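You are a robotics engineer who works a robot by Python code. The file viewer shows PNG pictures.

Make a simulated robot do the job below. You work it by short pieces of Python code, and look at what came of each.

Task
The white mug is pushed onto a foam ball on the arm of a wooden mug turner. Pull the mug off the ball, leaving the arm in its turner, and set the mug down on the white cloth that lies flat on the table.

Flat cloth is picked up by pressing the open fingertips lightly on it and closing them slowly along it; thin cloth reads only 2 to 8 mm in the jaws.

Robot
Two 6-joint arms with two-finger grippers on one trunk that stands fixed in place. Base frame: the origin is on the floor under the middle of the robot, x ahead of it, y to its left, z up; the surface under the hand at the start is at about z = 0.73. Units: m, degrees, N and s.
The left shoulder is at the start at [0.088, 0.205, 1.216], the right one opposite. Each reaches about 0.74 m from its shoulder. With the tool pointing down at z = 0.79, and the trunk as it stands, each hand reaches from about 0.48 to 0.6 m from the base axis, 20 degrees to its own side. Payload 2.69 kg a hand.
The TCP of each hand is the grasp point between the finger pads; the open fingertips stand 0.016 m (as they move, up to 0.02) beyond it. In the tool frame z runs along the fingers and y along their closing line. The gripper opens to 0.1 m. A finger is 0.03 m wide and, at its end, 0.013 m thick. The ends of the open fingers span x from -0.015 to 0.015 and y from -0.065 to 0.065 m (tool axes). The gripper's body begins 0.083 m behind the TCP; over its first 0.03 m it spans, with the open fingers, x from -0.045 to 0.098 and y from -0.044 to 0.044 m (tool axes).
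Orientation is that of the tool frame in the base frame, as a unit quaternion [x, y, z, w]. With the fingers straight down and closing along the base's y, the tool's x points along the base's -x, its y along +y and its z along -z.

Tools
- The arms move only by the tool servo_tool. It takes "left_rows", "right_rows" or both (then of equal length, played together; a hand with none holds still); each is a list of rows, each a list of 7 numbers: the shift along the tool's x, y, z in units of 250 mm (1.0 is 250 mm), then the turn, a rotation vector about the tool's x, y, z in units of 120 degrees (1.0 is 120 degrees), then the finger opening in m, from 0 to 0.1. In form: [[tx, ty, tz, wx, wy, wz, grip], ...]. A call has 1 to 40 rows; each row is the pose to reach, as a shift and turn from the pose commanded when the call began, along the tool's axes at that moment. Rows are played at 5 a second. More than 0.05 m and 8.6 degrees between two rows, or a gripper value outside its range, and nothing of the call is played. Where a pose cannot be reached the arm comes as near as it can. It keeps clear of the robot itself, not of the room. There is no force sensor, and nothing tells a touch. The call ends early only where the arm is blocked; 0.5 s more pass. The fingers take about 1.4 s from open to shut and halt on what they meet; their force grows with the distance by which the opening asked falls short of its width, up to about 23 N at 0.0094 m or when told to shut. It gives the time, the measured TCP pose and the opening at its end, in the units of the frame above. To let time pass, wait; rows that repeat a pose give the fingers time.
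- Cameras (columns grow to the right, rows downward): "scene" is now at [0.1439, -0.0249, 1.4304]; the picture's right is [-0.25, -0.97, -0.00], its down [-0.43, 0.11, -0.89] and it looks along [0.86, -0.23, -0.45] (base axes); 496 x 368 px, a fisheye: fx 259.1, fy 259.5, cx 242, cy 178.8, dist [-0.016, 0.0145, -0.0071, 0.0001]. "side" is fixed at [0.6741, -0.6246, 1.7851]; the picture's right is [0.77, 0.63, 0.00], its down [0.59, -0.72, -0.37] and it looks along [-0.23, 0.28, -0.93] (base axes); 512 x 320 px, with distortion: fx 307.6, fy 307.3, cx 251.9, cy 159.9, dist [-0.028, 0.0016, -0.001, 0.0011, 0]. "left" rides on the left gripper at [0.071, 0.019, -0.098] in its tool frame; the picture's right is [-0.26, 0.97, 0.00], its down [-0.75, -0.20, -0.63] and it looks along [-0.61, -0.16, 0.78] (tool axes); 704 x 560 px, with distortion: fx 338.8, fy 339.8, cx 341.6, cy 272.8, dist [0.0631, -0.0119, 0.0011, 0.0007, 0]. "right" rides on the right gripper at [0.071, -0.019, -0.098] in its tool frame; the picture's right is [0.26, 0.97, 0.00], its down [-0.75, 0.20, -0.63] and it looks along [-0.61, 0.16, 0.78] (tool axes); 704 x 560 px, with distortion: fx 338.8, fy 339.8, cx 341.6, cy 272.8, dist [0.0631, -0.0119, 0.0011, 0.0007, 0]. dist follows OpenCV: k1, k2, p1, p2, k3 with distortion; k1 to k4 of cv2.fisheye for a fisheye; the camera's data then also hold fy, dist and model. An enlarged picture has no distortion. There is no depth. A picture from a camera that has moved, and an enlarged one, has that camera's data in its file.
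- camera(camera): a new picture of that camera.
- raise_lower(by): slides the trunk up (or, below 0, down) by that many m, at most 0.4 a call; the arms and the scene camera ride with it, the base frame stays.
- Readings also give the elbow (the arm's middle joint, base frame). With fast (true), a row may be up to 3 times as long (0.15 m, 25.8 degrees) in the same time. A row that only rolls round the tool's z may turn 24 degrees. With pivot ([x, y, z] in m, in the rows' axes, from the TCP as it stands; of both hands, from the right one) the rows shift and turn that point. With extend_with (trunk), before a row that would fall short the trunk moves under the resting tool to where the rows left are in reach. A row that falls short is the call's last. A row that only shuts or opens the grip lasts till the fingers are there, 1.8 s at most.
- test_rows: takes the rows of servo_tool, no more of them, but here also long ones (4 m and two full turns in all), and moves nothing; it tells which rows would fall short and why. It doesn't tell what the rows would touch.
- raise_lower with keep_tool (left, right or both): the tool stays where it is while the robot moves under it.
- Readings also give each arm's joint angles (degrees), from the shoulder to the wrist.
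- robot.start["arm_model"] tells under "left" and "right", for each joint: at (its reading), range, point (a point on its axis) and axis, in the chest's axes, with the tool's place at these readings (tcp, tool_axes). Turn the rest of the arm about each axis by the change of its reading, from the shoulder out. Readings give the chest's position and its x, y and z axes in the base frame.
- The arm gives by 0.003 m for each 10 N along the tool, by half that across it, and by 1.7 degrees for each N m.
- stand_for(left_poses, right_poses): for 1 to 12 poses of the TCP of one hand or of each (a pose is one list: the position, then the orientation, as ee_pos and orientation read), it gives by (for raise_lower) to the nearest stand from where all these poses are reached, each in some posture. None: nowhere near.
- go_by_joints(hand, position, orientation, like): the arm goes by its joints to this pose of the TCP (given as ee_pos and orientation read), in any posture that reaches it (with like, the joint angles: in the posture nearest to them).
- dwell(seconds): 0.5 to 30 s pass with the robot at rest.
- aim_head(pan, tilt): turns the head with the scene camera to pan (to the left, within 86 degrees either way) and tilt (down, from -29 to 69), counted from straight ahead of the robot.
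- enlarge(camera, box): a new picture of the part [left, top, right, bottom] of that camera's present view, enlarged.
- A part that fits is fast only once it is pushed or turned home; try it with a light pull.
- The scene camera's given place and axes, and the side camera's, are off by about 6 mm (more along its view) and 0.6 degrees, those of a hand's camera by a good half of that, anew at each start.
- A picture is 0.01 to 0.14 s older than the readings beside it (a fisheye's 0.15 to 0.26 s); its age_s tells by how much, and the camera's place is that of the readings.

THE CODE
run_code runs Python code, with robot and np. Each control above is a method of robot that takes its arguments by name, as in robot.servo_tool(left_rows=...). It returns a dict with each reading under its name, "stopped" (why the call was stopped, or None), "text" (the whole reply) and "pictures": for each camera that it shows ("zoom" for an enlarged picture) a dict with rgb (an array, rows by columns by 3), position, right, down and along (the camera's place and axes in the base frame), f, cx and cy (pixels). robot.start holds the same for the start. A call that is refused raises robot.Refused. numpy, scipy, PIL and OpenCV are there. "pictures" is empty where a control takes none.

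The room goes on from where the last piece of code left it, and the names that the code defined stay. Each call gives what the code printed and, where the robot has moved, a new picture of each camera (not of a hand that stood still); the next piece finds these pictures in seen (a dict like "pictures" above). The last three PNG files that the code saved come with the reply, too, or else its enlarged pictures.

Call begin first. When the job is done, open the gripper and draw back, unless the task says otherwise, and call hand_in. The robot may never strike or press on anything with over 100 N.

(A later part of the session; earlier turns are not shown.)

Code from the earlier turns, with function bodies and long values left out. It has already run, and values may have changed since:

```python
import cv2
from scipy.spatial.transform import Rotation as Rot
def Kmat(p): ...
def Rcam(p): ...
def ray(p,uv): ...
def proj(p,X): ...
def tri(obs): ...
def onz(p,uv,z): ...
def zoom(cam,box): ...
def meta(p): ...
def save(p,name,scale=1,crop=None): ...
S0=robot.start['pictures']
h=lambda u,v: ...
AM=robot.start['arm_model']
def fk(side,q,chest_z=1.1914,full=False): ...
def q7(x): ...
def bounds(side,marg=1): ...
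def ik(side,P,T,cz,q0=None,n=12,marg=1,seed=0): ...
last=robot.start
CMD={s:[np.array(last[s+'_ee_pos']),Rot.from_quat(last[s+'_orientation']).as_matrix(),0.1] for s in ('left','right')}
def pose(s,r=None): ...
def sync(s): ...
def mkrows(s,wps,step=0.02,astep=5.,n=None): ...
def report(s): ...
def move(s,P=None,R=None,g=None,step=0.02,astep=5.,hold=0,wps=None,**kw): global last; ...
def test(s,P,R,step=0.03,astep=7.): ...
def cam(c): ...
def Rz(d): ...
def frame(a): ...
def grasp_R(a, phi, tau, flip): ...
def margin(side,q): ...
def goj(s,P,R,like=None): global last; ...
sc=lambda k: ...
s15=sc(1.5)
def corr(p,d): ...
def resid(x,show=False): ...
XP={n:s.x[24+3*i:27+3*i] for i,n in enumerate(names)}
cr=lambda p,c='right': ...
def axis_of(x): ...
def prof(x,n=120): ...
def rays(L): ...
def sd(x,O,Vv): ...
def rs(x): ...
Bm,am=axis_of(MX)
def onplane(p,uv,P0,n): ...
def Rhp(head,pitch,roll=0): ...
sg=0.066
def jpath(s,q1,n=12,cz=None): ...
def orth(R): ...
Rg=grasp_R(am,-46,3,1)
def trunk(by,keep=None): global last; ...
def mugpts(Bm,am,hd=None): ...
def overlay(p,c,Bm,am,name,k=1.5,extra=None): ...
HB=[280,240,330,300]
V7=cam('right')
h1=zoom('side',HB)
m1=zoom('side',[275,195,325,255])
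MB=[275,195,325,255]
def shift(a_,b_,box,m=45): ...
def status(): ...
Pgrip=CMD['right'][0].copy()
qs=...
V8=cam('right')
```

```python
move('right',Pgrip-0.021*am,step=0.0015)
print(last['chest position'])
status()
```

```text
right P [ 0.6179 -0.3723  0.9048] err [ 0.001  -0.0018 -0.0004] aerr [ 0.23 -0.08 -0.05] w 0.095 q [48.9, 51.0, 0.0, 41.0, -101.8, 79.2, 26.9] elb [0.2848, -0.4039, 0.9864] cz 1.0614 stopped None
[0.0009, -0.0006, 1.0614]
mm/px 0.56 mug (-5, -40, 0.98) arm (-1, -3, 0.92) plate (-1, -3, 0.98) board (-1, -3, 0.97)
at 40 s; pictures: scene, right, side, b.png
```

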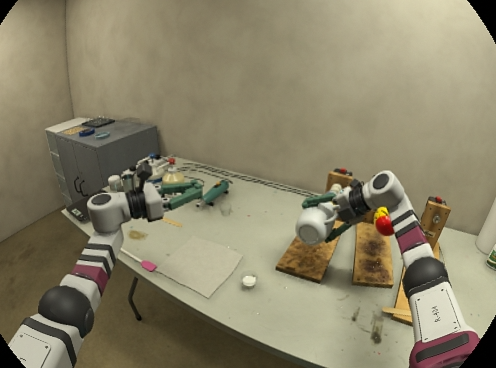

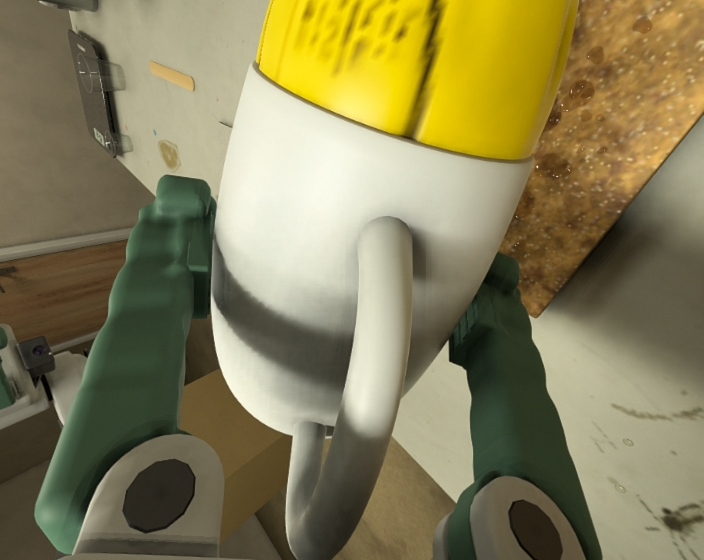

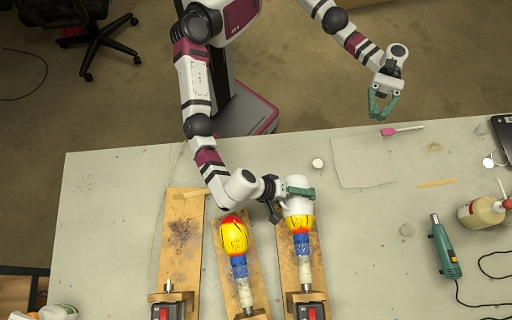

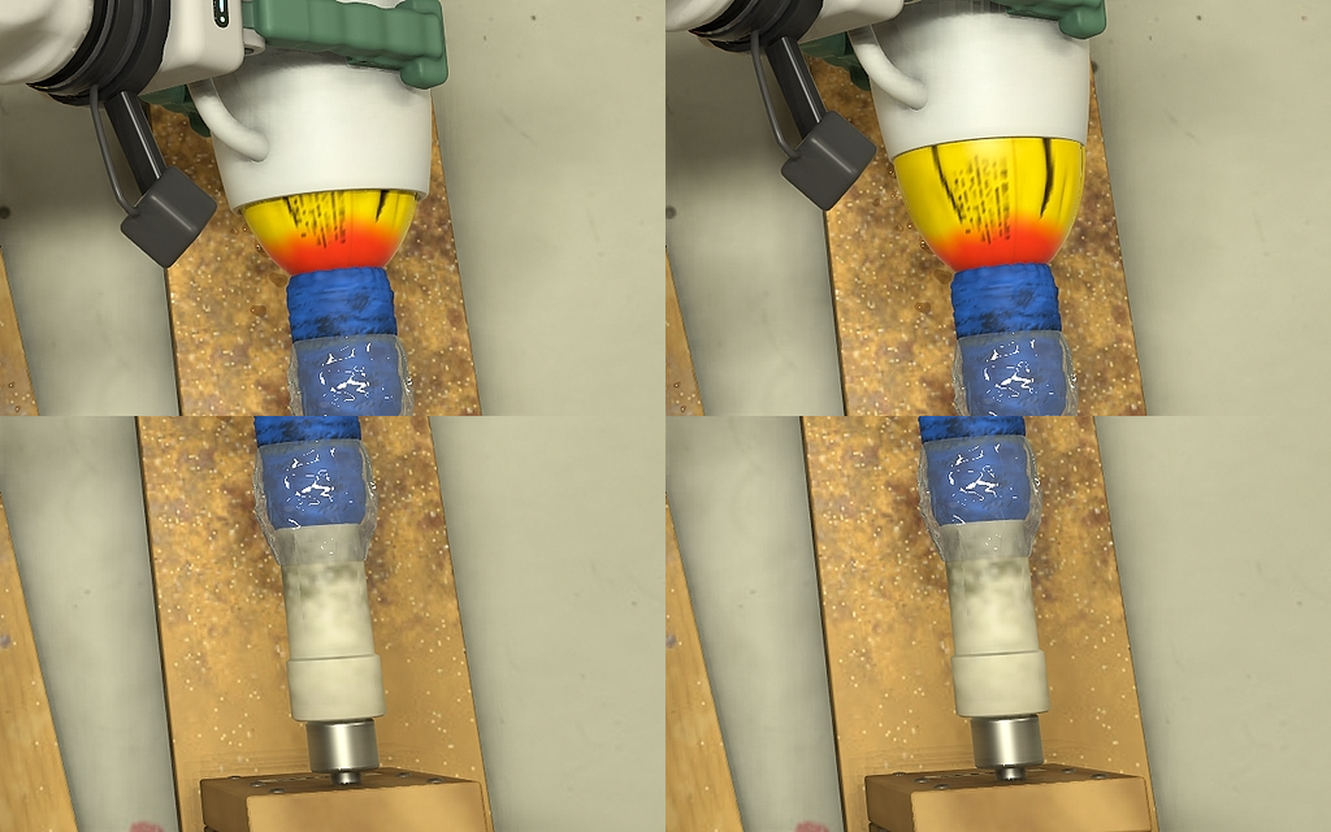

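```python
move('right',Pgrip-0.045*am,step=0.002)
print(last['chest position'])
status()
```

```text
right P [ 0.6016 -0.3548  0.906 ] err [ 0.001  -0.0019  0.0002] aerr [ 0.23 -0.08 -0.05] w 0.095 q [43.4, 51.8, 0.0, 52.7, -100.6, 78.8, 34.4] elb [0.2647, -0.4093, 0.9695] cz 1.0614 stopped None
[0.0009, -0.0006, 1.0614]
mm/px 0.56 mug (44, -9, 0.6) arm (-1, -3, 0.92) plate (-1, -3, 0.98) board (-1, -3, 0.97)
at 43 s; pictures: scene, right, side, b.png
```

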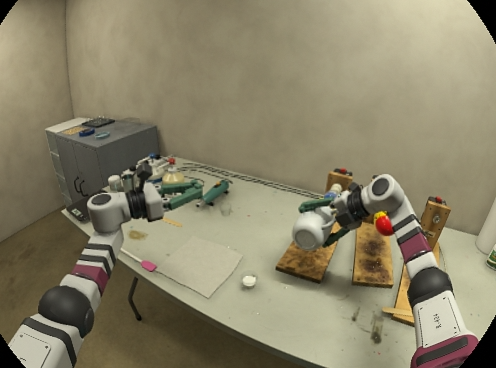

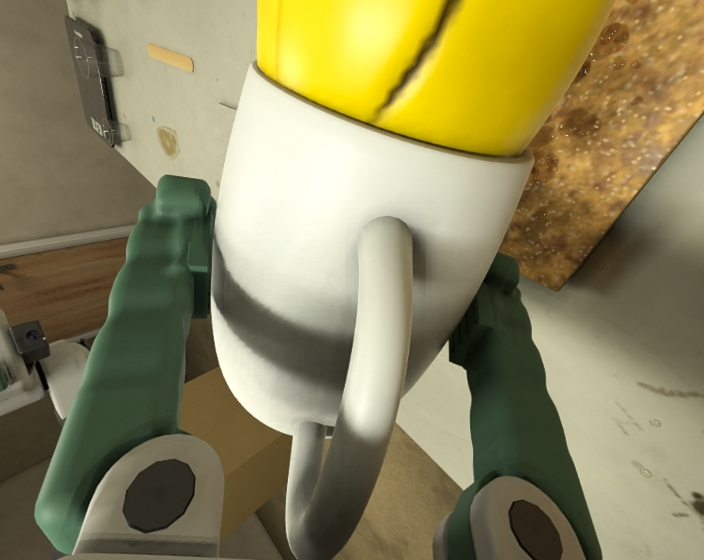

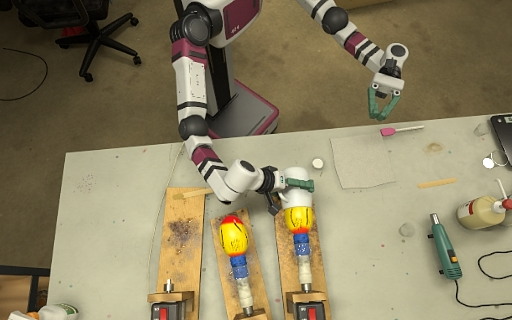

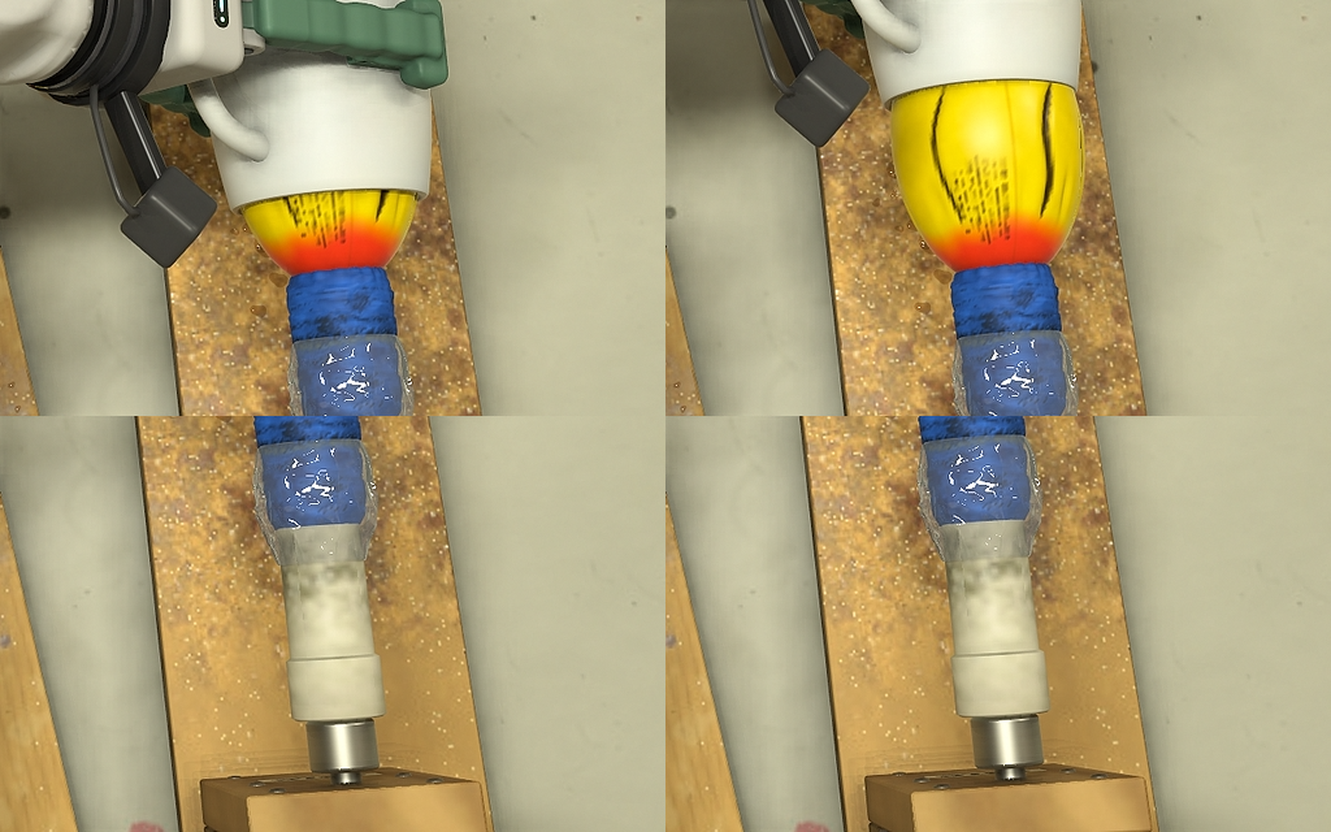

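```python
move('right',Pgrip-0.075*am,step=0.003)
V9=cam('right');sh=shift(V7,V9,(340,200,430,280),30);print('mug in hand',sh)
if abs(sh[0])+abs(sh[1])<10:
    move('right',Pgrip-0.125*am,step=0.004)
    V9=cam('right');print('mug in hand',shift(V7,V9,(340,200,430,280),30))
status()
```

```text
right P [ 0.5817 -0.3327  0.9067] err [ 0.0014 -0.0019  0.0002] aerr [ 0.23 -0.08 -0.05] w 0.095 q [38.3, 52.5, 0.0, 64.8, -100.1, 78.2, 42.6] elb [0.2491, -0.4199, 0.9585] cz 1.0614 stopped None
mug in hand (0, 4, 0.99)
right P [ 0.5475 -0.2965  0.9093] err [ 0.0011 -0.0024  0.0017] aerr [ 0.23 -0.08 -0.05] w 0.095 q [31.8, 53.8, 0.0, 81.5, -100.4, 77.0, 54.9] elb [0.2246, -0.4275, 0.9431] cz 1.0614 stopped None
mug in hand (0, 4, 0.97)
mm/px 0.56 mug (45, -9, 0.59) arm (-1, -3, 0.92) plate (-1, -3, 0.98) board (-1, -3, 0.97)
at 49 s; pictures: scene, right, side, b.png
```

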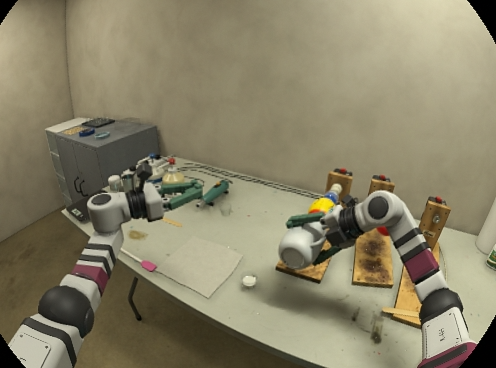

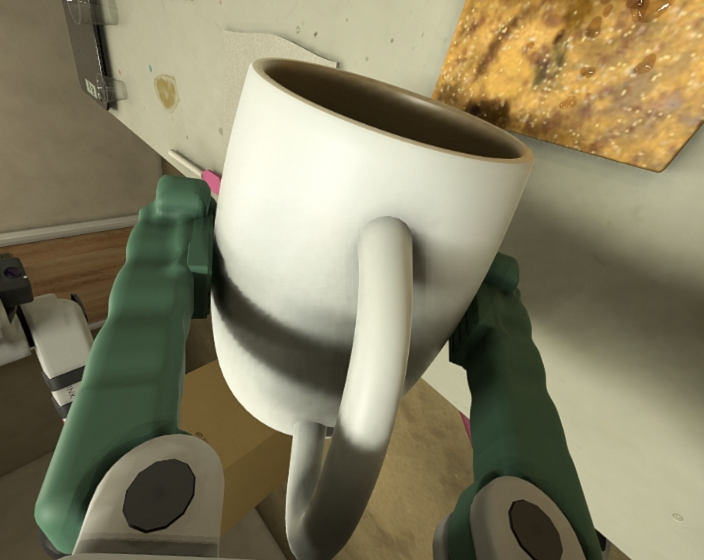

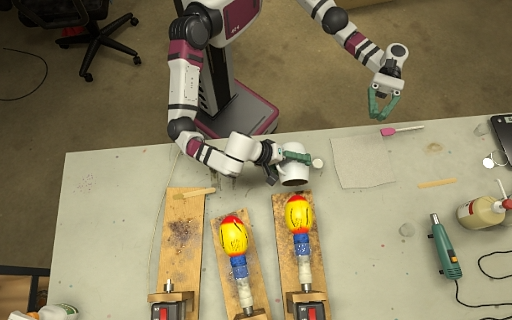

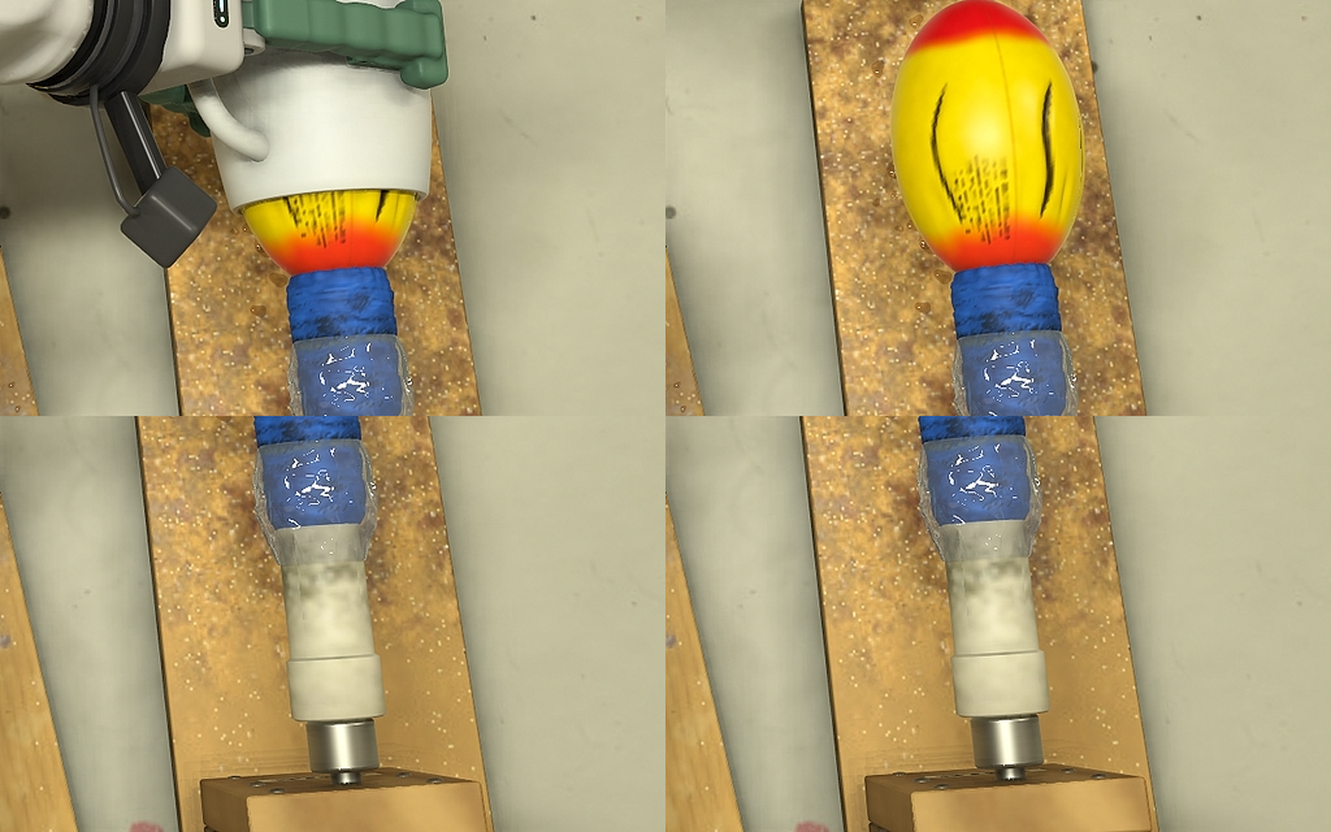

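```python
Sc=cam('side');Sn=cam('scene')
cl=[onz(cr(S0['side'],'side'),uv,0.731) for uv in [(330,138),(342,188),(397,181)]]
cl2=[onz(cr(S0['left'],'left'),uv,0.731) for uv in [(377,120),(319,222),(407,263),(478,178)]]
print(np.array(cl),np.array(cl2),np.mean(cl2,0))
E=[onz(cr(S0['side'],'side'),uv,0.729) for uv in [(270,134),(430,120.5)]];ed=(E[1]-E[0])/np.linalg.norm(E[1]-E[0]);en=np.array([ed[1],-ed[0],0]);print(E,en)
def links(side,q,cz):
    m=AM[side];R=np.eye(3);t=np.zeros(3);pts=[];axs=[]
    for i in range(7):
        p=np.array(m['point'][i]);ax=np.array(m['axis'][i]);pts.append(R@p+t+[0,0,cz]);axs.append(R@ax)
        if i==2: continue
        Ri=Rot.from_rotvec(ax/np.linalg.norm(ax)*np.radians(q[i]-m['at'][i])).as_matrix();t=R@(p-Ri@p)+t;R=R@Ri
    F=pts[4]+axs[4]*((pts[5]-pts[4])@axs[4])
    return dict(elb=pts[3],f0=pts[4],F=F,W=pts[5])
for cz in (0.97,1.02,1.05):
    for head in (-15,-5,5):
        o=ik('right',np.array([0.70,-0.05,0.797]),Rhp(head,3),cz,n=8)
        for e,q in o:
            if e<0.002:
                L=links('right',q,cz);print(cz,head,q.round(0).astype(int).tolist(),{k:(round((v-E[0])@en,3).item(),round(v[2],3).item()) for k,v in L.items()})
```

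```text
[[ 0.5757 -0.0489  0.731 ]
 [ 0.7195 -0.1857  0.731 ]
 [ 0.8588 -0.0387  0.731 ]] [[ 0.5765 -0.0519  0.731 ]
 [ 0.7219 -0.1868  0.731 ]
 [ 0.8573 -0.0424  0.731 ]
 [ 0.709   0.0943  0.731 ]] [ 0.7162 -0.0467  0.731 ]
[array([ 0.3888, -0.1784,  0.729 ]), array([0.8364, 0.2631, 0.729 ])] [ 0.7023 -0.7119  0.    ]
0.97 -15 [51, -13, 0, 31, -111, -41, -70] {'elb': (-0.115, 0.805), 'f0': (-0.093, 0.763), 'F': (-0.037, 0.733), 'W': (-0.049, 0.786)}
0.97 -15 [46, -15, 0, 65, 103, 38, 64] {'elb': (-0.129, 0.788), 'f0': (-0.1, 0.786), 'F': (-0.039, 0.837), 'W': (-0.049, 0.786)}
0.97 -5 [44, -11, 0, 43, -111, -26, -72] {'elb': (-0.112, 0.779), 'f0': (-0.083, 0.745), 'F': (-0.015, 0.732), 'W': (-0.029, 0.786)}
0.97 -5 [41, -10, 0, 72, 124, 27, 47] {'elb': (-0.113, 0.768), 'f0': (-0.077, 0.77), 'F': (-0.005, 0.828), 'W': (-0.029, 0.786)}
0.97 5 [41, -7, 0, 50, -114, -11, -67] {'elb': (-0.099, 0.767), 'f0': (-0.063, 0.738), 'F': (0.015, 0.734), 'W': (-0.003, 0.786)}
0.97 5 [39, -3, 0, 72, 153, 18, 26] {'elb': (-0.086, 0.761), 'f0': (-0.044, 0.76), 'F': (0.035, 0.811), 'W': (-0.003, 0.786)}
1.02 -15 [49, -16, 0, 49, 86, 39, 85] {'elb': (-0.13, 0.848), 'f0': (-0.106, 0.828), 'F': (-0.049, 0.843), 'W': (-0.049, 0.786)}
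1.02 -15 [60, -11, 0, 3, -124, -50, -44] {'elb': (-0.097, 0.892), 'f0': (-0.078, 0.829), 'F': (-0.027, 0.747), 'W': (-0.049, 0.786)}
1.02 -5 [41, -12, 0, 63, 103, 24, 68] {'elb': (-0.122, 0.819), 'f0': (-0.088, 0.807), 'F': (-0.017, 0.839), 'W': (-0.029, 0.786)}
1.02 -5 [46, -9, 0, 31, -129, -30, -50] {'elb': (-0.099, 0.834), 'f0': (-0.071, 0.787), 'F': (-0.003, 0.743), 'W': (-0.029, 0.786)}
1.02 5 [41, -4, 0, 42, -144, -15, -35] {'elb': (-0.085, 0.818), 'f0': (-0.048, 0.779), 'F': (0.034, 0.754), 'W': (-0.003, 0.786)}
1.02 5 [38, -5, 0, 65, 133, 12, 45] {'elb': (-0.096, 0.808), 'f0': (-0.055, 0.796), 'F': (0.026, 0.827), 'W': (-0.003, 0.786)}
1.05 -15 [58, -16, 0, 25, 73, 45, 108] {'elb': (-0.123, 0.913), 'f0': (-0.105, 0.872), 'F': (-0.061, 0.842), 'W': (-0.049, 0.788)}
1.05 -5 [51, -7, 0, 15, -138, -37, -35] {'elb': (-0.086, 0.885), 'f0': (-0.061, 0.826), 'F': (0.003, 0.754), 'W': (-0.029, 0.786)}
1.05 -5 [43, -14, 0, 52, 84, 25, 89] {'elb': (-0.125, 0.857), 'f0': (-0.096, 0.834), 'F': (-0.03, 0.843), 'W': (-0.029, 0.786)}
1.05 5 [43, -3, 0, 33, -154, -21, -22] {'elb': (-0.077, 0.857), 'f0': (-0.043, 0.809), 'F': (0.038, 0.765), 'W': (-0.003, 0.786)}
1.05 5 [39, -8, 0, 60, 106, 11, 70] {'elb': (-0.106, 0.84), 'f0': (-0.069, 0.821), 'F': (0.01, 0.84), 'W': (-0.003, 0.786)}
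at 49 s; pictures: none, as the robot has not moved
```

```python
Pl=np.array([0.63,0.24,0.93]);Rl=Rhp(-68,5)
print(ik('left',Pl,Rl,1.0614,q0=last['left_joint angles']))
t=test('left',Pl,Rl);print(t)
if t.startswith('every'):
    move('left',Pl,Rl,g=0.1,step=0.025)
cz=last['chest position'][2]
Rs=Rhp(-8,3)
o=ik('right',np.array([0.69,-0.06,0.96]),Rs,cz,q0=[41,-12,0,63,103,24,68]);print(o)
q1=o[0][1]
q0=np.array(last['right_joint angles'])
for t in np.linspace(0,1,11):
    q=q0+(q1-q0)*t;p,R=fk('right',q,cz);L=links('right',q,cz)
    print(round(t,1),p.round(3),'z',R[:,2].round(2),'x',R[:,0].round(2),'F',L['F'].round(2),'W',L['W'].round(2),'E',L['elb'].round(2))
```

```text
[(np.float64(0.009890117439187116), array([  58.1856,   31.7658,    0.    ,    3.    ,  -59.5315,   91.6546,
       -111.4874]))]
left hand would fall short: row 10, 11 (row 10: joint 3 at its end (1 is at the shoulder); short by 0.007 m and 0.0 degrees; the last pose is in reach with the trunk moved by -0.05 m; with extend_with the robot looks for a place from which the rows are in reach)
[(np.float64(3.0669185082041303e-09), array([ 43.0866,  -9.357 ,   0.    ,  84.2346, 136.6027,  38.918 ,
        31.8985]))]
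0.0 [ 0.546 -0.296  0.908] z [ 0.56  0.46 -0.69] x [ 0.65 -0.76  0.01] F [ 0.45 -0.44  1.03] W [ 0.43 -0.39  1.05] E [ 0.22 -0.43  0.94]
0.1 [ 0.527 -0.213  0.978] z [ 0.44  0.83 -0.35] x [ 0.81 -0.54 -0.25] F [ 0.46 -0.41  1.01] W [ 0.44 -0.38  1.05] E [ 0.24 -0.41  0.92]
0.2 [ 0.499 -0.182  1.062] z [0.26 0.96 0.09] x [ 0.89 -0.21 -0.4 ] F [ 0.47 -0.38  0.99] W [ 0.45 -0.38  1.04] E [ 0.25 -0.38  0.91]
0.3 [ 0.48  -0.201  1.135] z [0.1  0.84 0.53] x [ 0.89  0.16 -0.42] F [ 0.48 -0.35  0.98] W [ 0.46 -0.37  1.03] E [ 0.26 -0.36  0.89]
0.4 [ 0.482 -0.253  1.175] z [0.01 0.52 0.85] x [ 0.81  0.5  -0.31] F [ 0.49 -0.31  0.97] W [ 0.48 -0.36  1.  ] E [ 0.27 -0.33  0.88]
0.5 [ 0.508 -0.31   1.173] z [0.04 0.1  0.99] x [ 0.65  0.75 -0.1 ] F [ 0.49 -0.27  0.96] W [ 0.5  -0.33  0.97] E [ 0.28 -0.3   0.87]
0.6 [ 0.556 -0.344  1.134] z [ 0.19 -0.29  0.94] x [0.45 0.87 0.18] F [ 0.5  -0.24  0.96] W [ 0.52 -0.28  0.94] E [ 0.28 -0.27  0.87]
0.7 [ 0.613 -0.335  1.073] z [ 0.42 -0.53  0.73] x [0.25 0.85 0.47] F [ 0.5  -0.2   0.96] W [ 0.53 -0.23  0.92] E [ 0.29 -0.23  0.86]
0.8 [ 0.664 -0.276  1.011] z [ 0.67 -0.58  0.46] x [0.07 0.67 0.74] F [ 0.49 -0.16  0.96] W [ 0.53 -0.16  0.92] E [ 0.29 -0.2   0.86]
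0.9 [ 0.692 -0.178  0.968] z [ 0.88 -0.43  0.21] x [-0.04  0.37  0.93] F [ 0.49 -0.12  0.97] W [ 0.51 -0.09  0.93] E [ 0.28 -0.17  0.86]
1.0 [ 0.69 -0.06  0.96] z [ 0.99 -0.14  0.05] x [-0.05  0.01  1.  ] F [ 0.48 -0.08  0.98] W [ 0.49 -0.03  0.95] E [ 0.28 -0.14  0.87]
at 49 s; pictures: scene, side
```

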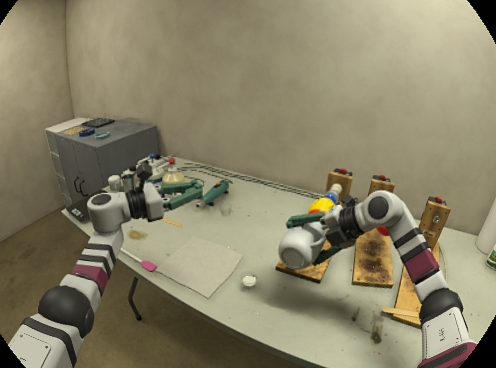

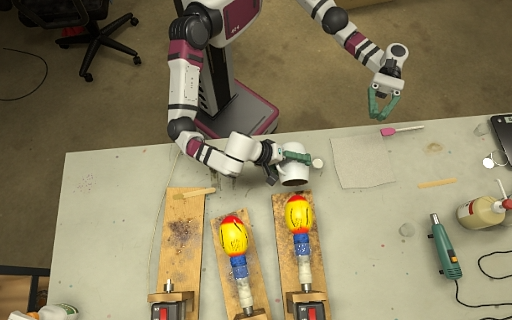

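```python
Pl=np.array([0.58,0.25,0.95]);Rl=Rhp(-60,5)
t=test('left',Pl,Rl);print(t)
if t.startswith('every'):
    move('left',Pl,Rl,g=0.1,step=0.025)
WQ=[q0,np.array([40,34,0,88,-85,55,48.]),np.array([46,10,0,90,-30,38,40.]),np.array([48,-2,0,88,50,32,38.]),np.array([47,-8,0,84,110,36,40.]),q1]
from scipy.interpolate import PchipInterpolator as PI
seg=np.r_[0,np.cumsum([np.abs(b-a_).max() for a_,b in zip(WQ[:-1],WQ[1:])])];qf=PI(seg/seg[-1],np.array(WQ))
ball=[Bm+am*s_ for s_ in np.linspace(0.07,0.3,10)]
mugT=np.array([[x,y,z] for x,y,z in [(-0.066,0,0.012),(0,0,0.012),(0.055,0,0.012),(0,0,-0.1),(0.07,0,-0.1),(0,0,-0.2)]])
for t in np.linspace(0,1,16):
    q=qf(t);p,R=fk('right',q,cz);pts=p+mugT@R.T
    print(round(t,2),p.round(3),'z',R[:,2].round(2),'x',R[:,0].round(2),'ball',round(min(np.linalg.norm(pts-b,axis=1).min() for b in ball)-0.085,3),'low',round(pts[:,2].min()-0.05,3))
W=[(lambda p,R:(p,orth(R),0.075))(*fk('right',qf(t),cz)) for t in np.linspace(0,1,37)[1:]]
rows=mkrows('right',W,0.049,8.5);print(len(rows))
print(robot.test_rows(right_rows=rows[:40])['text'])
```

```text
every row is in reach
left P [0.5789 0.2494 0.95  ] err [-0.0011 -0.0006  0.    ] aerr [-0.16 -0.25 -0.06] w 0.0996 q [33.2, 36.2, 0.0, 54.0, -52.5, 71.0, -89.9] elb [0.2521, 0.3641, 0.8885] cz 1.0617 stopped None
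0.0 [ 0.546 -0.296  0.908] z [ 0.56  0.46 -0.69] x [ 0.65 -0.76  0.01] ball -0.012 low 0.849
0.07 [ 0.569 -0.154  1.028] z [ 0.6   0.78 -0.17] x [ 0.79 -0.61  0.02] ball 0.116 low 0.975
0.13 [ 0.545 -0.099  1.111] z [0.46 0.86 0.21] x [ 0.89 -0.45 -0.09] ball 0.178 low 1.019
0.2 [ 0.519 -0.087  1.175] z [0.3  0.8  0.52] x [ 0.95 -0.22 -0.21] ball 0.201 low 1.022
0.27 [ 0.505 -0.103  1.216] z [0.18 0.65 0.74] x [ 0.95  0.07 -0.29] ball 0.202 low 1.019
0.33 [ 0.505 -0.129  1.236] z [0.13 0.46 0.88] x [ 0.88  0.35 -0.32] ball 0.197 low 1.011
0.4 [ 0.519 -0.155  1.24 ] z [0.14 0.28 0.95] x [ 0.75  0.59 -0.28] ball 0.19 low 1.0
0.47 [ 0.541 -0.177  1.233] z [0.19 0.1  0.98] x [ 0.58  0.79 -0.19] ball 0.186 low 0.988
0.53 [ 0.569 -0.191  1.217] z [ 0.27 -0.05  0.96] x [ 0.38  0.92 -0.05] ball 0.186 low 0.974
0.6 [ 0.599 -0.195  1.193] z [ 0.38 -0.18  0.91] x [0.17 0.98 0.12] ball 0.193 low 0.961
0.67 [ 0.628 -0.189  1.162] z [ 0.5  -0.27  0.82] x [-0.02  0.95  0.32] ball 0.201 low 0.948
0.73 [ 0.655 -0.173  1.125] z [ 0.63 -0.33  0.71] x [-0.17  0.83  0.54] ball 0.17 low 0.934
0.8 [ 0.677 -0.15   1.083] z [ 0.76 -0.34  0.56] x [-0.26  0.63  0.74] ball 0.161 low 0.922
0.87 [ 0.691 -0.121  1.045] z [ 0.86 -0.31  0.4 ] x [-0.27  0.38  0.88] ball 0.179 low 0.916
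0.93 [ 0.695 -0.089  1.008] z [ 0.94 -0.24  0.23] x [-0.2   0.15  0.97] ball 0.212 low 0.897
1.0 [ 0.69 -0.06  0.96] z [ 0.99 -0.14  0.05] x [-0.05  0.01  1.  ] ball 0.243 low 0.845
47
right hand would fall short: row 34, 35, 36, 37, 38, 39, 40 (row 34: joint 4, 5 at its end (1 is at the shoulder); short by 0.007 m and 129.0 degrees; another posture of the arm reaches the last pose; with extend_with the robot looks for a place from which the rows are in reach)
at 52 s; pictures: scene, left, side
```

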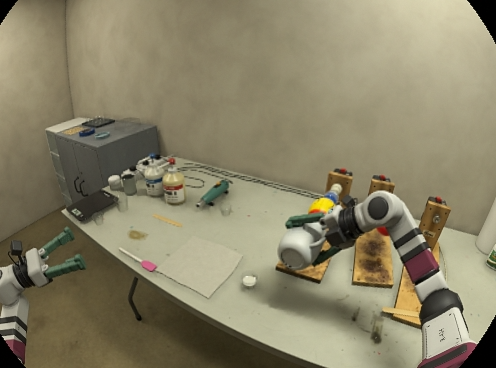

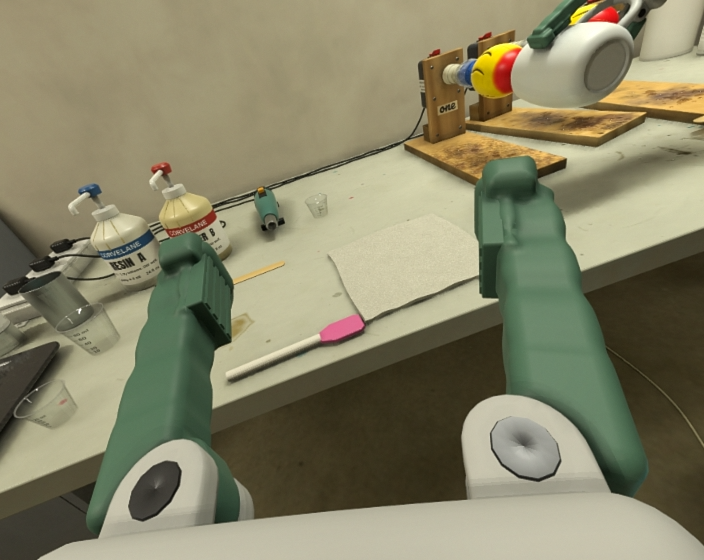

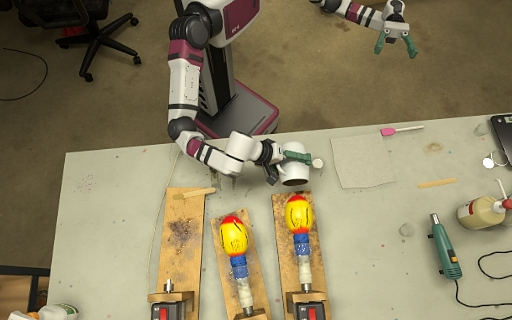

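```python
def jseg(t0,t1,n):
    W=[(lambda p,R:(p,orth(R),0.075))(*fk('right',qf(t),cz)) for t in np.linspace(t0,t1,n+1)[1:]]
    rows=mkrows('right',W,0.03,6);tx=robot.test_rows(right_rows=rows)['text'];print(len(rows),tx)
    if not tx.startswith('every'): return False
    move('right',wps=W,step=0.03,astep=6);print('aim',qf(t1).round(0))
    print('mug in hand',shift(V7,cam('right'),(340,200,430,280),30));return True
ok=jseg(0,0.1,20) and jseg(0.1,0.35,20)
```

```text
20 every row is in reach
right P [ 0.56   -0.1204  1.075 ] err [ 0.001  -0.0014  0.0014] aerr [ 0.55 -0.08  0.22] w 0.095 q [40.4, 32.7, 0.0, 88.0, -82.4, 53.7, 47.1] elb [0.2832, -0.3412, 0.9029] cz 1.0617 stopped None
aim [ 40.  33.   0.  88. -83.  54.  48.]
mug in hand (-1, -8, 0.88)
20 every row is in reach
right P [ 0.5066 -0.1366  1.241 ] err [-0.0009 -0.0011  0.003 ] aerr [ 0.2  -0.13 -0.02] w 0.095 q [46.4, 8.4, 0.0, 90.5, -21.5, 36.6, 39.6] elb [0.3052, -0.2178, 0.8865] cz 1.0617 stopped None
aim [ 46.   8.   0.  90. -22.  37.  40.]
mug in hand (21, 30, 0.6)
at 61 s; pictures: scene, right, side
```

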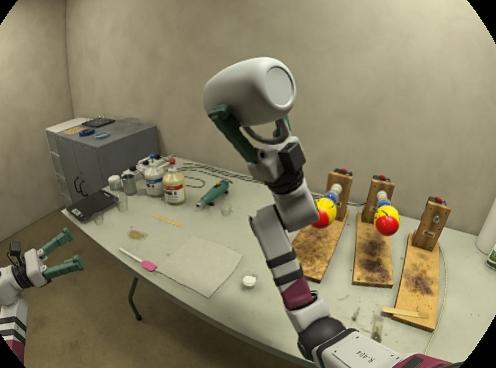

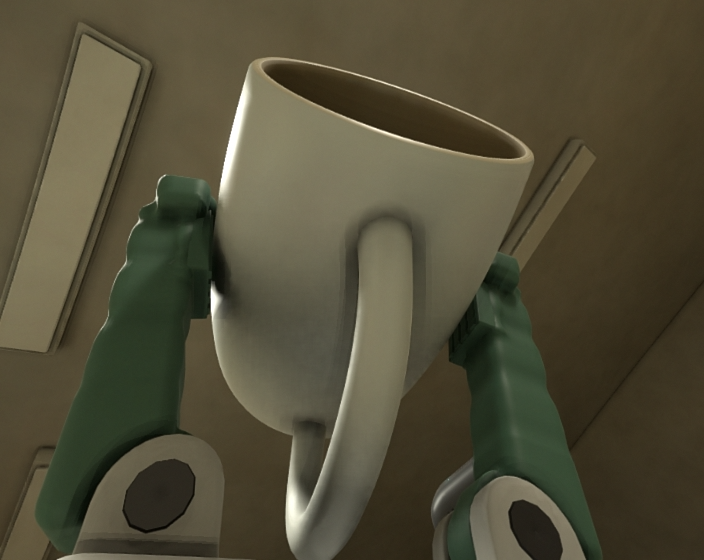

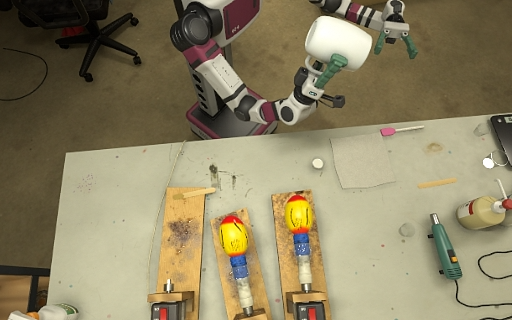

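```python
ok=jseg(0.35,0.68,22) and jseg(0.68,1.0,26)
```

```text
22 every row is in reach
right P [ 0.6318 -0.1892  1.1576] err [-0.0014 -0.003   0.0021] aerr [ 0.21 -0.04 -0.2 ] w 0.095 q [47.7, -2.6, 0.0, 88.9, 60.6, 31.8, 36.4] elb [0.3011, -0.1626, 0.8843] cz 1.0617 stopped None
aim [48. -3.  0. 88. 59. 32. 38.]
mug in hand (23, 30, 0.64)
26 every row is in reach
right P [ 0.6884 -0.0609  0.963 ] err [-0.0016 -0.0009  0.003 ] aerr [ 0.28 -0.11 -0.02] w 0.095 q [42.8, -9.2, 0.0, 85.3, 137.4, 39.2, 31.2] elb [0.2805, -0.1414, 0.8673] cz 1.0617 stopped None
aim [ 43.  -9.   0.  84. 137.  39.  32.]
mug in hand (29, 30, 0.62)
at 72 s; pictures: scene, right, side
```

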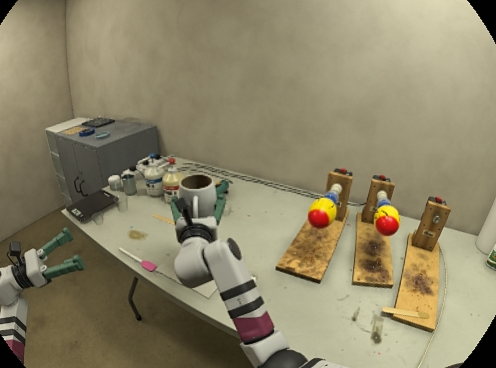

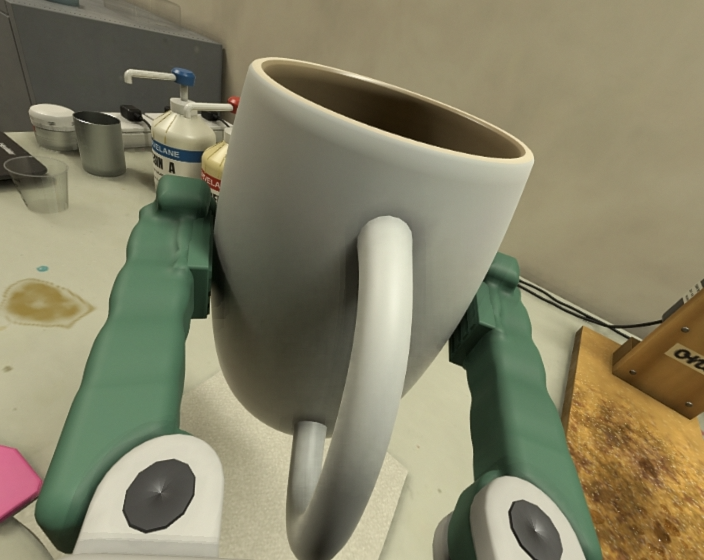

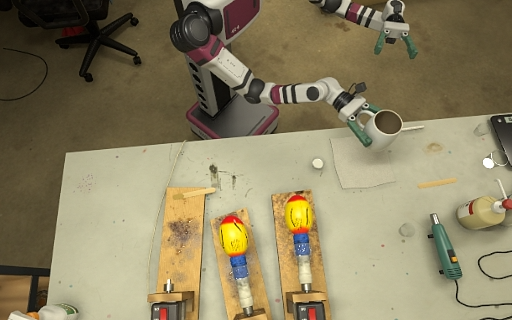

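```python
trunk(-0.045)
cz=last['chest position'][2]
for z in (0.85,0.795):
    e,q=ik('right',np.array([0.70,-0.047,z]),Rs,cz,q0=last['right_joint angles'])[0];L=links('right',q,cz)
    print(round(e,4),q.round(0),{k:(round((v-E[0])@en,3).item(),round(v[2],3).item()) for k,v in L.items()})
t=test('right',[0.70,-0.047,0.79],Rs,0.01);print(t)
if t.startswith('every'):
    move('right',[0.70,-0.047,0.845],Rs,step=0.008)
    P,R=pose('right')
    aT=Rg.T@am;bT=np.array([-0.0011,0.0012,0.0115])-sg*aT
    print(aT,bT,P+R@bT,R@aT)
    L6=cam('left');overlay(L6,'left',P+R@bT,R@aT,'a.png')
    V10=cam('right');overlay(V10,'right',P+R@bT,R@aT,'b.png')
```

```text
left P [0.5801 0.2495 0.9044] err [ 0.0001 -0.0005 -0.001 ] aerr [-0.19 -0.32 -0.24] w 0.0996 q [33.2, 36.1, 0.0, 54.1, -52.6, 70.8, -89.8] elb [0.2556, 0.3632, 0.8443] cz 1.0171 stopped None
right P [ 0.6893 -0.0607  0.9191] err [-0.0007 -0.0007  0.0037] aerr [ 0.27 -0.27 -0.02] w 0.095 q [42.9, -9.2, 0.0, 85.3, 137.4, 39.3, 31.2] elb [0.2785, -0.1401, 0.8215] cz 1.0171 stopped None
0.0 [ 43. -12.   0.  71. 118.  31.  51.] {'elb': (-0.12, 0.822), 'f0': (-0.085, 0.824), 'F': (-0.018, 0.883), 'W': (-0.038, 0.839)}
0.0 [ 43. -14.   0.  60.  97.  28.  74.] {'elb': (-0.127, 0.824), 'f0': (-0.097, 0.81), 'F': (-0.03, 0.839), 'W': (-0.038, 0.784)}
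right hand would fall short: row 13 (row 13: the arm would meet the robot's body; short by 0.01 m and 0.0 degrees; another posture of the arm reaches the last pose; with extend_with the robot looks for a place from which the rows are in reach)
at 73 s; pictures: scene, right, left, side
```

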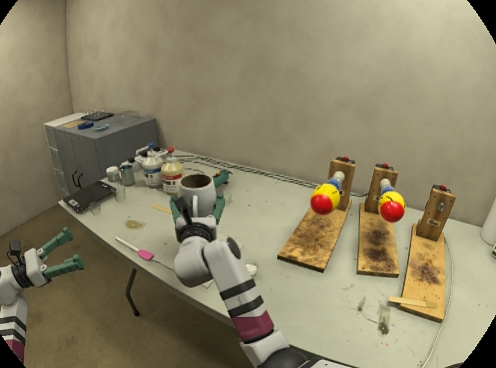

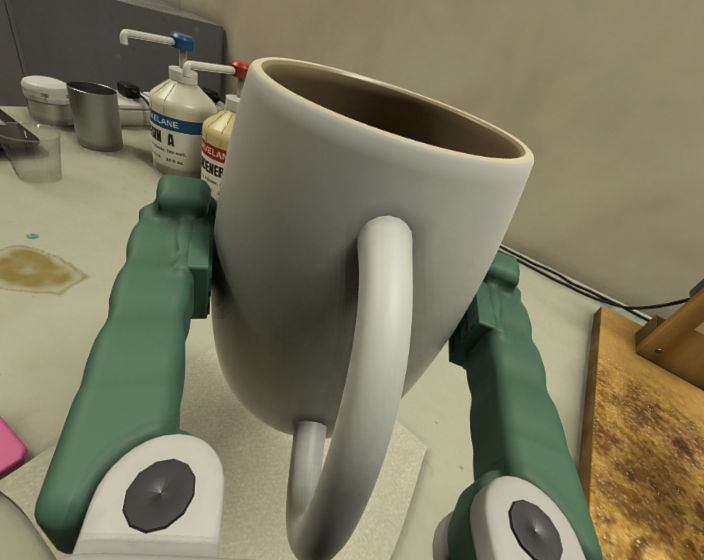

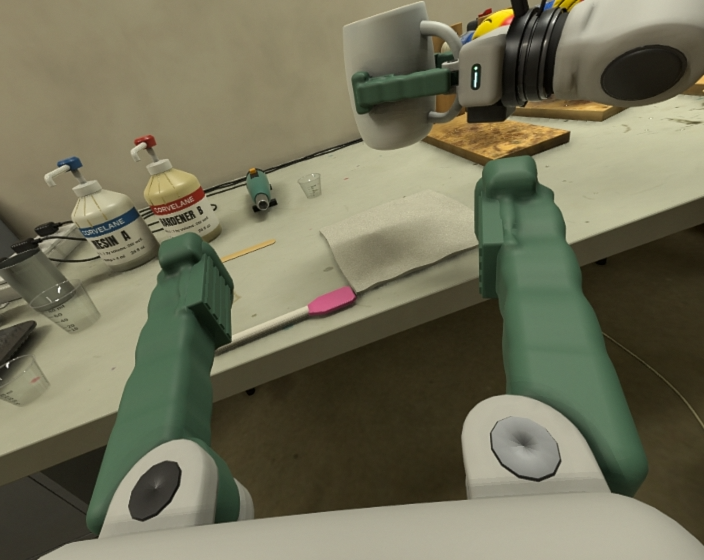

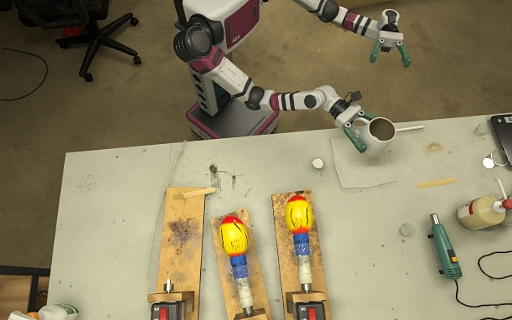

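```python
def trial(P,R):
    P=np.array(P);w=[(P+[0,0,0.06],R,0.075),(P,R,0.075),(P-0.03*R[:,2]+[0,0,0.004],R,0.1),(P-0.045*R[:,2]+[0,0,0.13],R,0.1)]
    return robot.test_rows(right_rows=mkrows('right',w,0.015,5))['text']
for head,y in ((-4,-0.055),(-2,-0.055),(0,-0.055),(2,-0.05)):
    R=Rhp(head,3);P=[0.705,y,0.785]
    e,q=ik('right',np.array(P),R,cz,q0=last['right_joint angles'])[0];L=links('right',q,cz)
    d=XP['CAP']-P
    print(head,y,q.round(0),'cup lateral',round(d@R[:,1],3),'F',L['F'].round(3),trial(P,R))
```

```text
-4 -0.055 [ 42. -11.   0.  59. 100.  22.  73.] cup lateral 0.123 F [ 0.497 -0.057  0.829] right hand would fall short: row 12, 13, 14, 15 (row 12: the arm would meet the robot's body; short by 0.006 m and 0.0 degrees; another posture of the arm reaches the last pose; with extend_with the robot looks for a place from which the rows are in reach)
-2 -0.055 [ 41. -10.   0.  61. 105.  20.  70.] cup lateral 0.119 F [ 0.497 -0.068  0.827] every row is in reach
0 -0.055 [ 40.  -9.   0.  62. 110.  17.  65.] cup lateral 0.116 F [ 0.498 -0.079  0.826] every row is in reach
2 -0.05 [ 40.  -8.   0.  62. 113.  15.  63.] cup lateral 0.117 F [ 0.499 -0.083  0.825] every row is in reach
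at 73 s; pictures: scene, side
```

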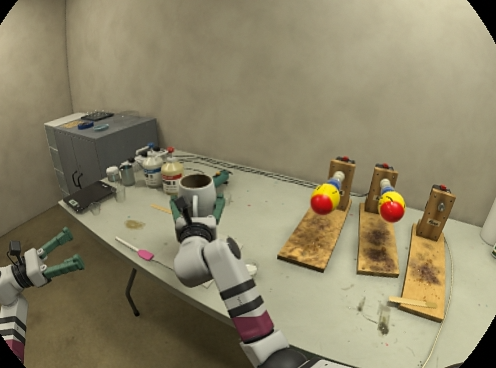

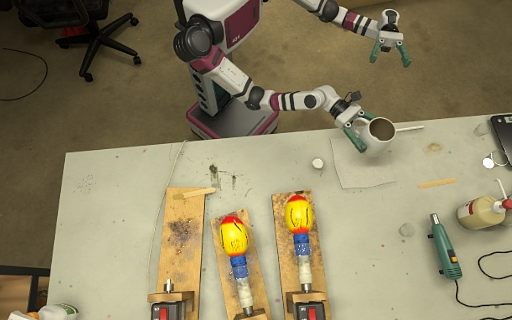

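```python
Rs=Rhp(0,2.5)
move('right',[0.705,-0.053,0.828],Rs,step=0.006)
move('left',[0.57,0.21,0.86],Rhp(-68,8))
P,R=pose('right')
aT=Rg.T@am;bT=np.array([-0.0011,0.0012,0.0115])-sg*aT
print(aT,bT,P+R@bT,R@aT)
L6=cam('left');overlay(L6,'left',P+R@bT,R@aT,'a.png')
V10=cam('right');overlay(V10,'right',P+R@bT,R@aT,'b.png')
```

```text
right P [ 0.7044 -0.0545  0.8302] err [-0.0006 -0.0015  0.0022] aerr [0.24 0.07 0.25] w 0.095 q [39.9, -6.1, 0.0, 70.8, 136.4, 21.2, 40.1] elb [0.2753, -0.1577, 0.8101] cz 1.0169 stopped None
left P [0.5705 0.2086 0.8561] err [ 0.0005 -0.0014 -0.0039] aerr [0.02 0.16 0.07] w 0.0996 q [34.8, 28.7, 0.0, 43.7, -53.9, 80.5, -99.3] elb [0.2687, 0.3317, 0.8307] cz 1.0169 stopped None
[0.9986 0.     0.0523] [-0.067   0.0012  0.008 ] [ 0.715  -0.0554  0.7636] [ 0.0099 -0.0027  0.9999]
at 78 s; pictures: scene, right, left, side, a.png, b.png
```

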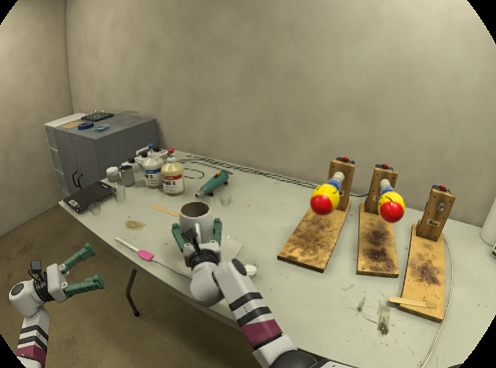

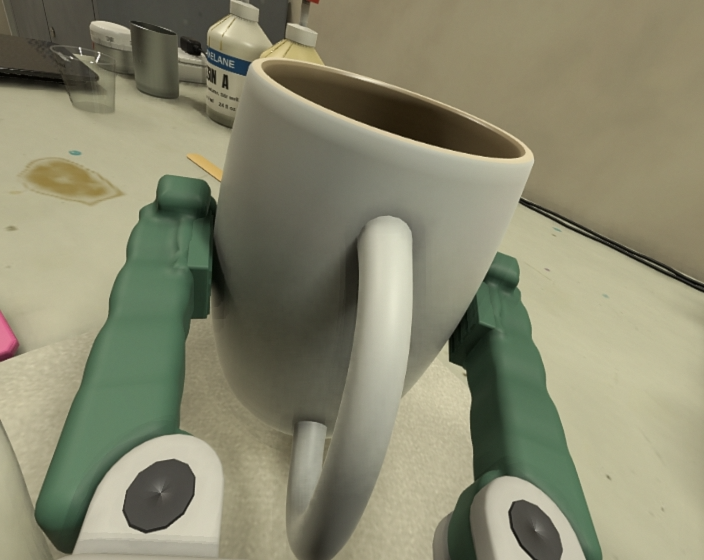

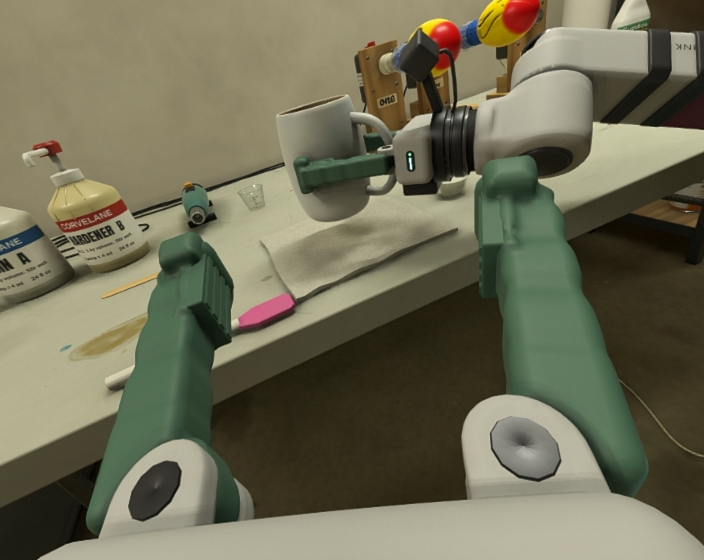

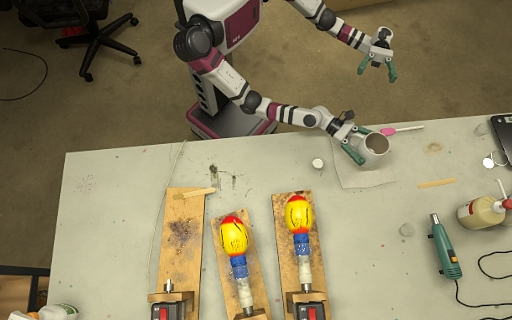

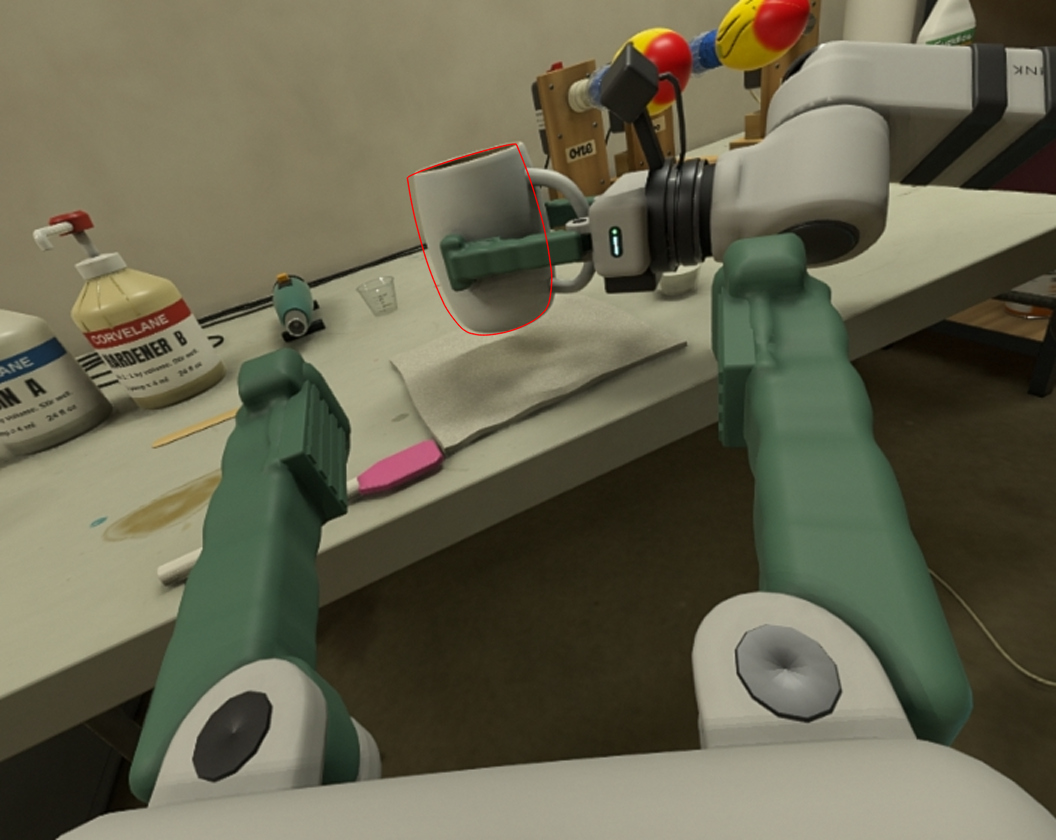

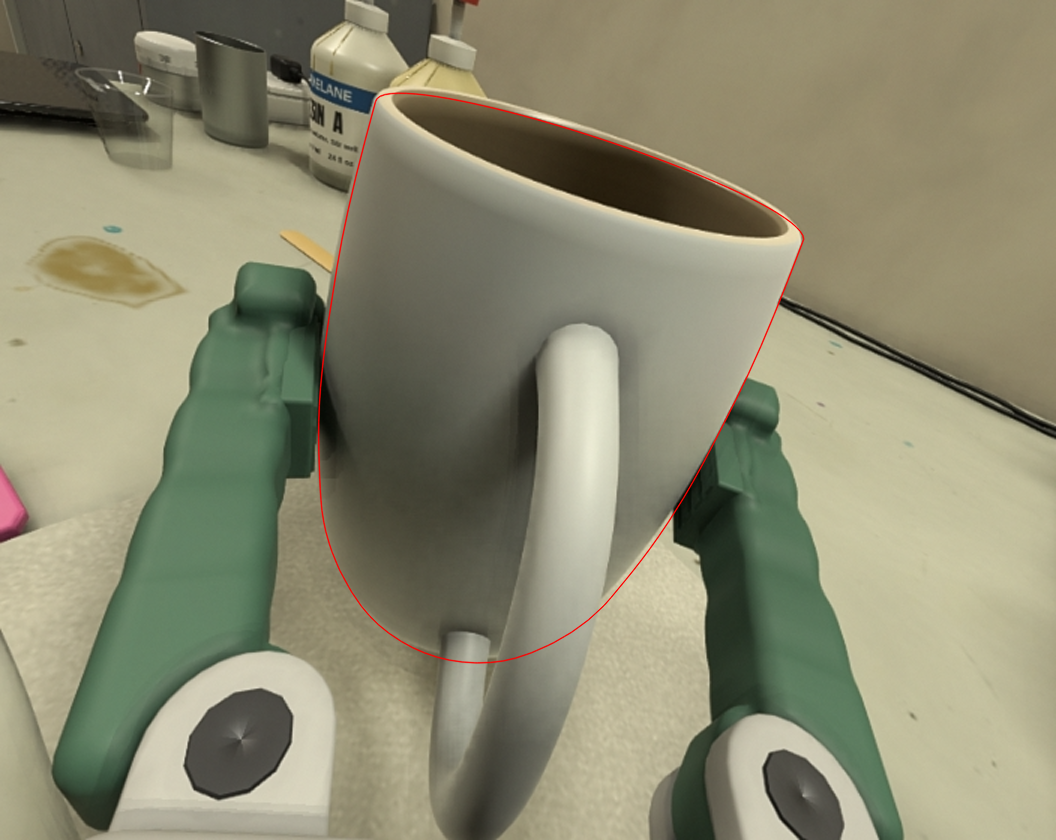

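```python
for uv,y in (((830,263),-0.04),((630,292),-0.04),((505,333),-0.035)):
    print(onplane(cr(L6,'left'),s15(*uv),np.array([0,y,0]),np.array([0,1.,0])))
move('right',[0.705,-0.053,0.803],Rs,step=0.003)
LZ=[230,110,630,310]
la=zoom('left',[260,150,440,290]);save(la,'a.png',1.4);save(zoom('left',LZ),'b.png',1.4)
Va=cam('right')
```

```text
[ 0.4866 -0.04    0.7879]
[ 0.6031 -0.04    0.7827]
[ 0.7075 -0.035   0.7599]
right P [ 0.7035 -0.0555  0.807 ] err [-0.0015 -0.0025  0.004 ] aerr [0.16 0.07 0.17] w 0.095 q [39.3, -6.9, 0.0, 67.4, 127.5, 18.7, 48.6] elb [0.271, -0.1534, 0.8087] cz 1.0169 stopped None
at 81 s; pictures: scene, right, side, a.png, b.png
```

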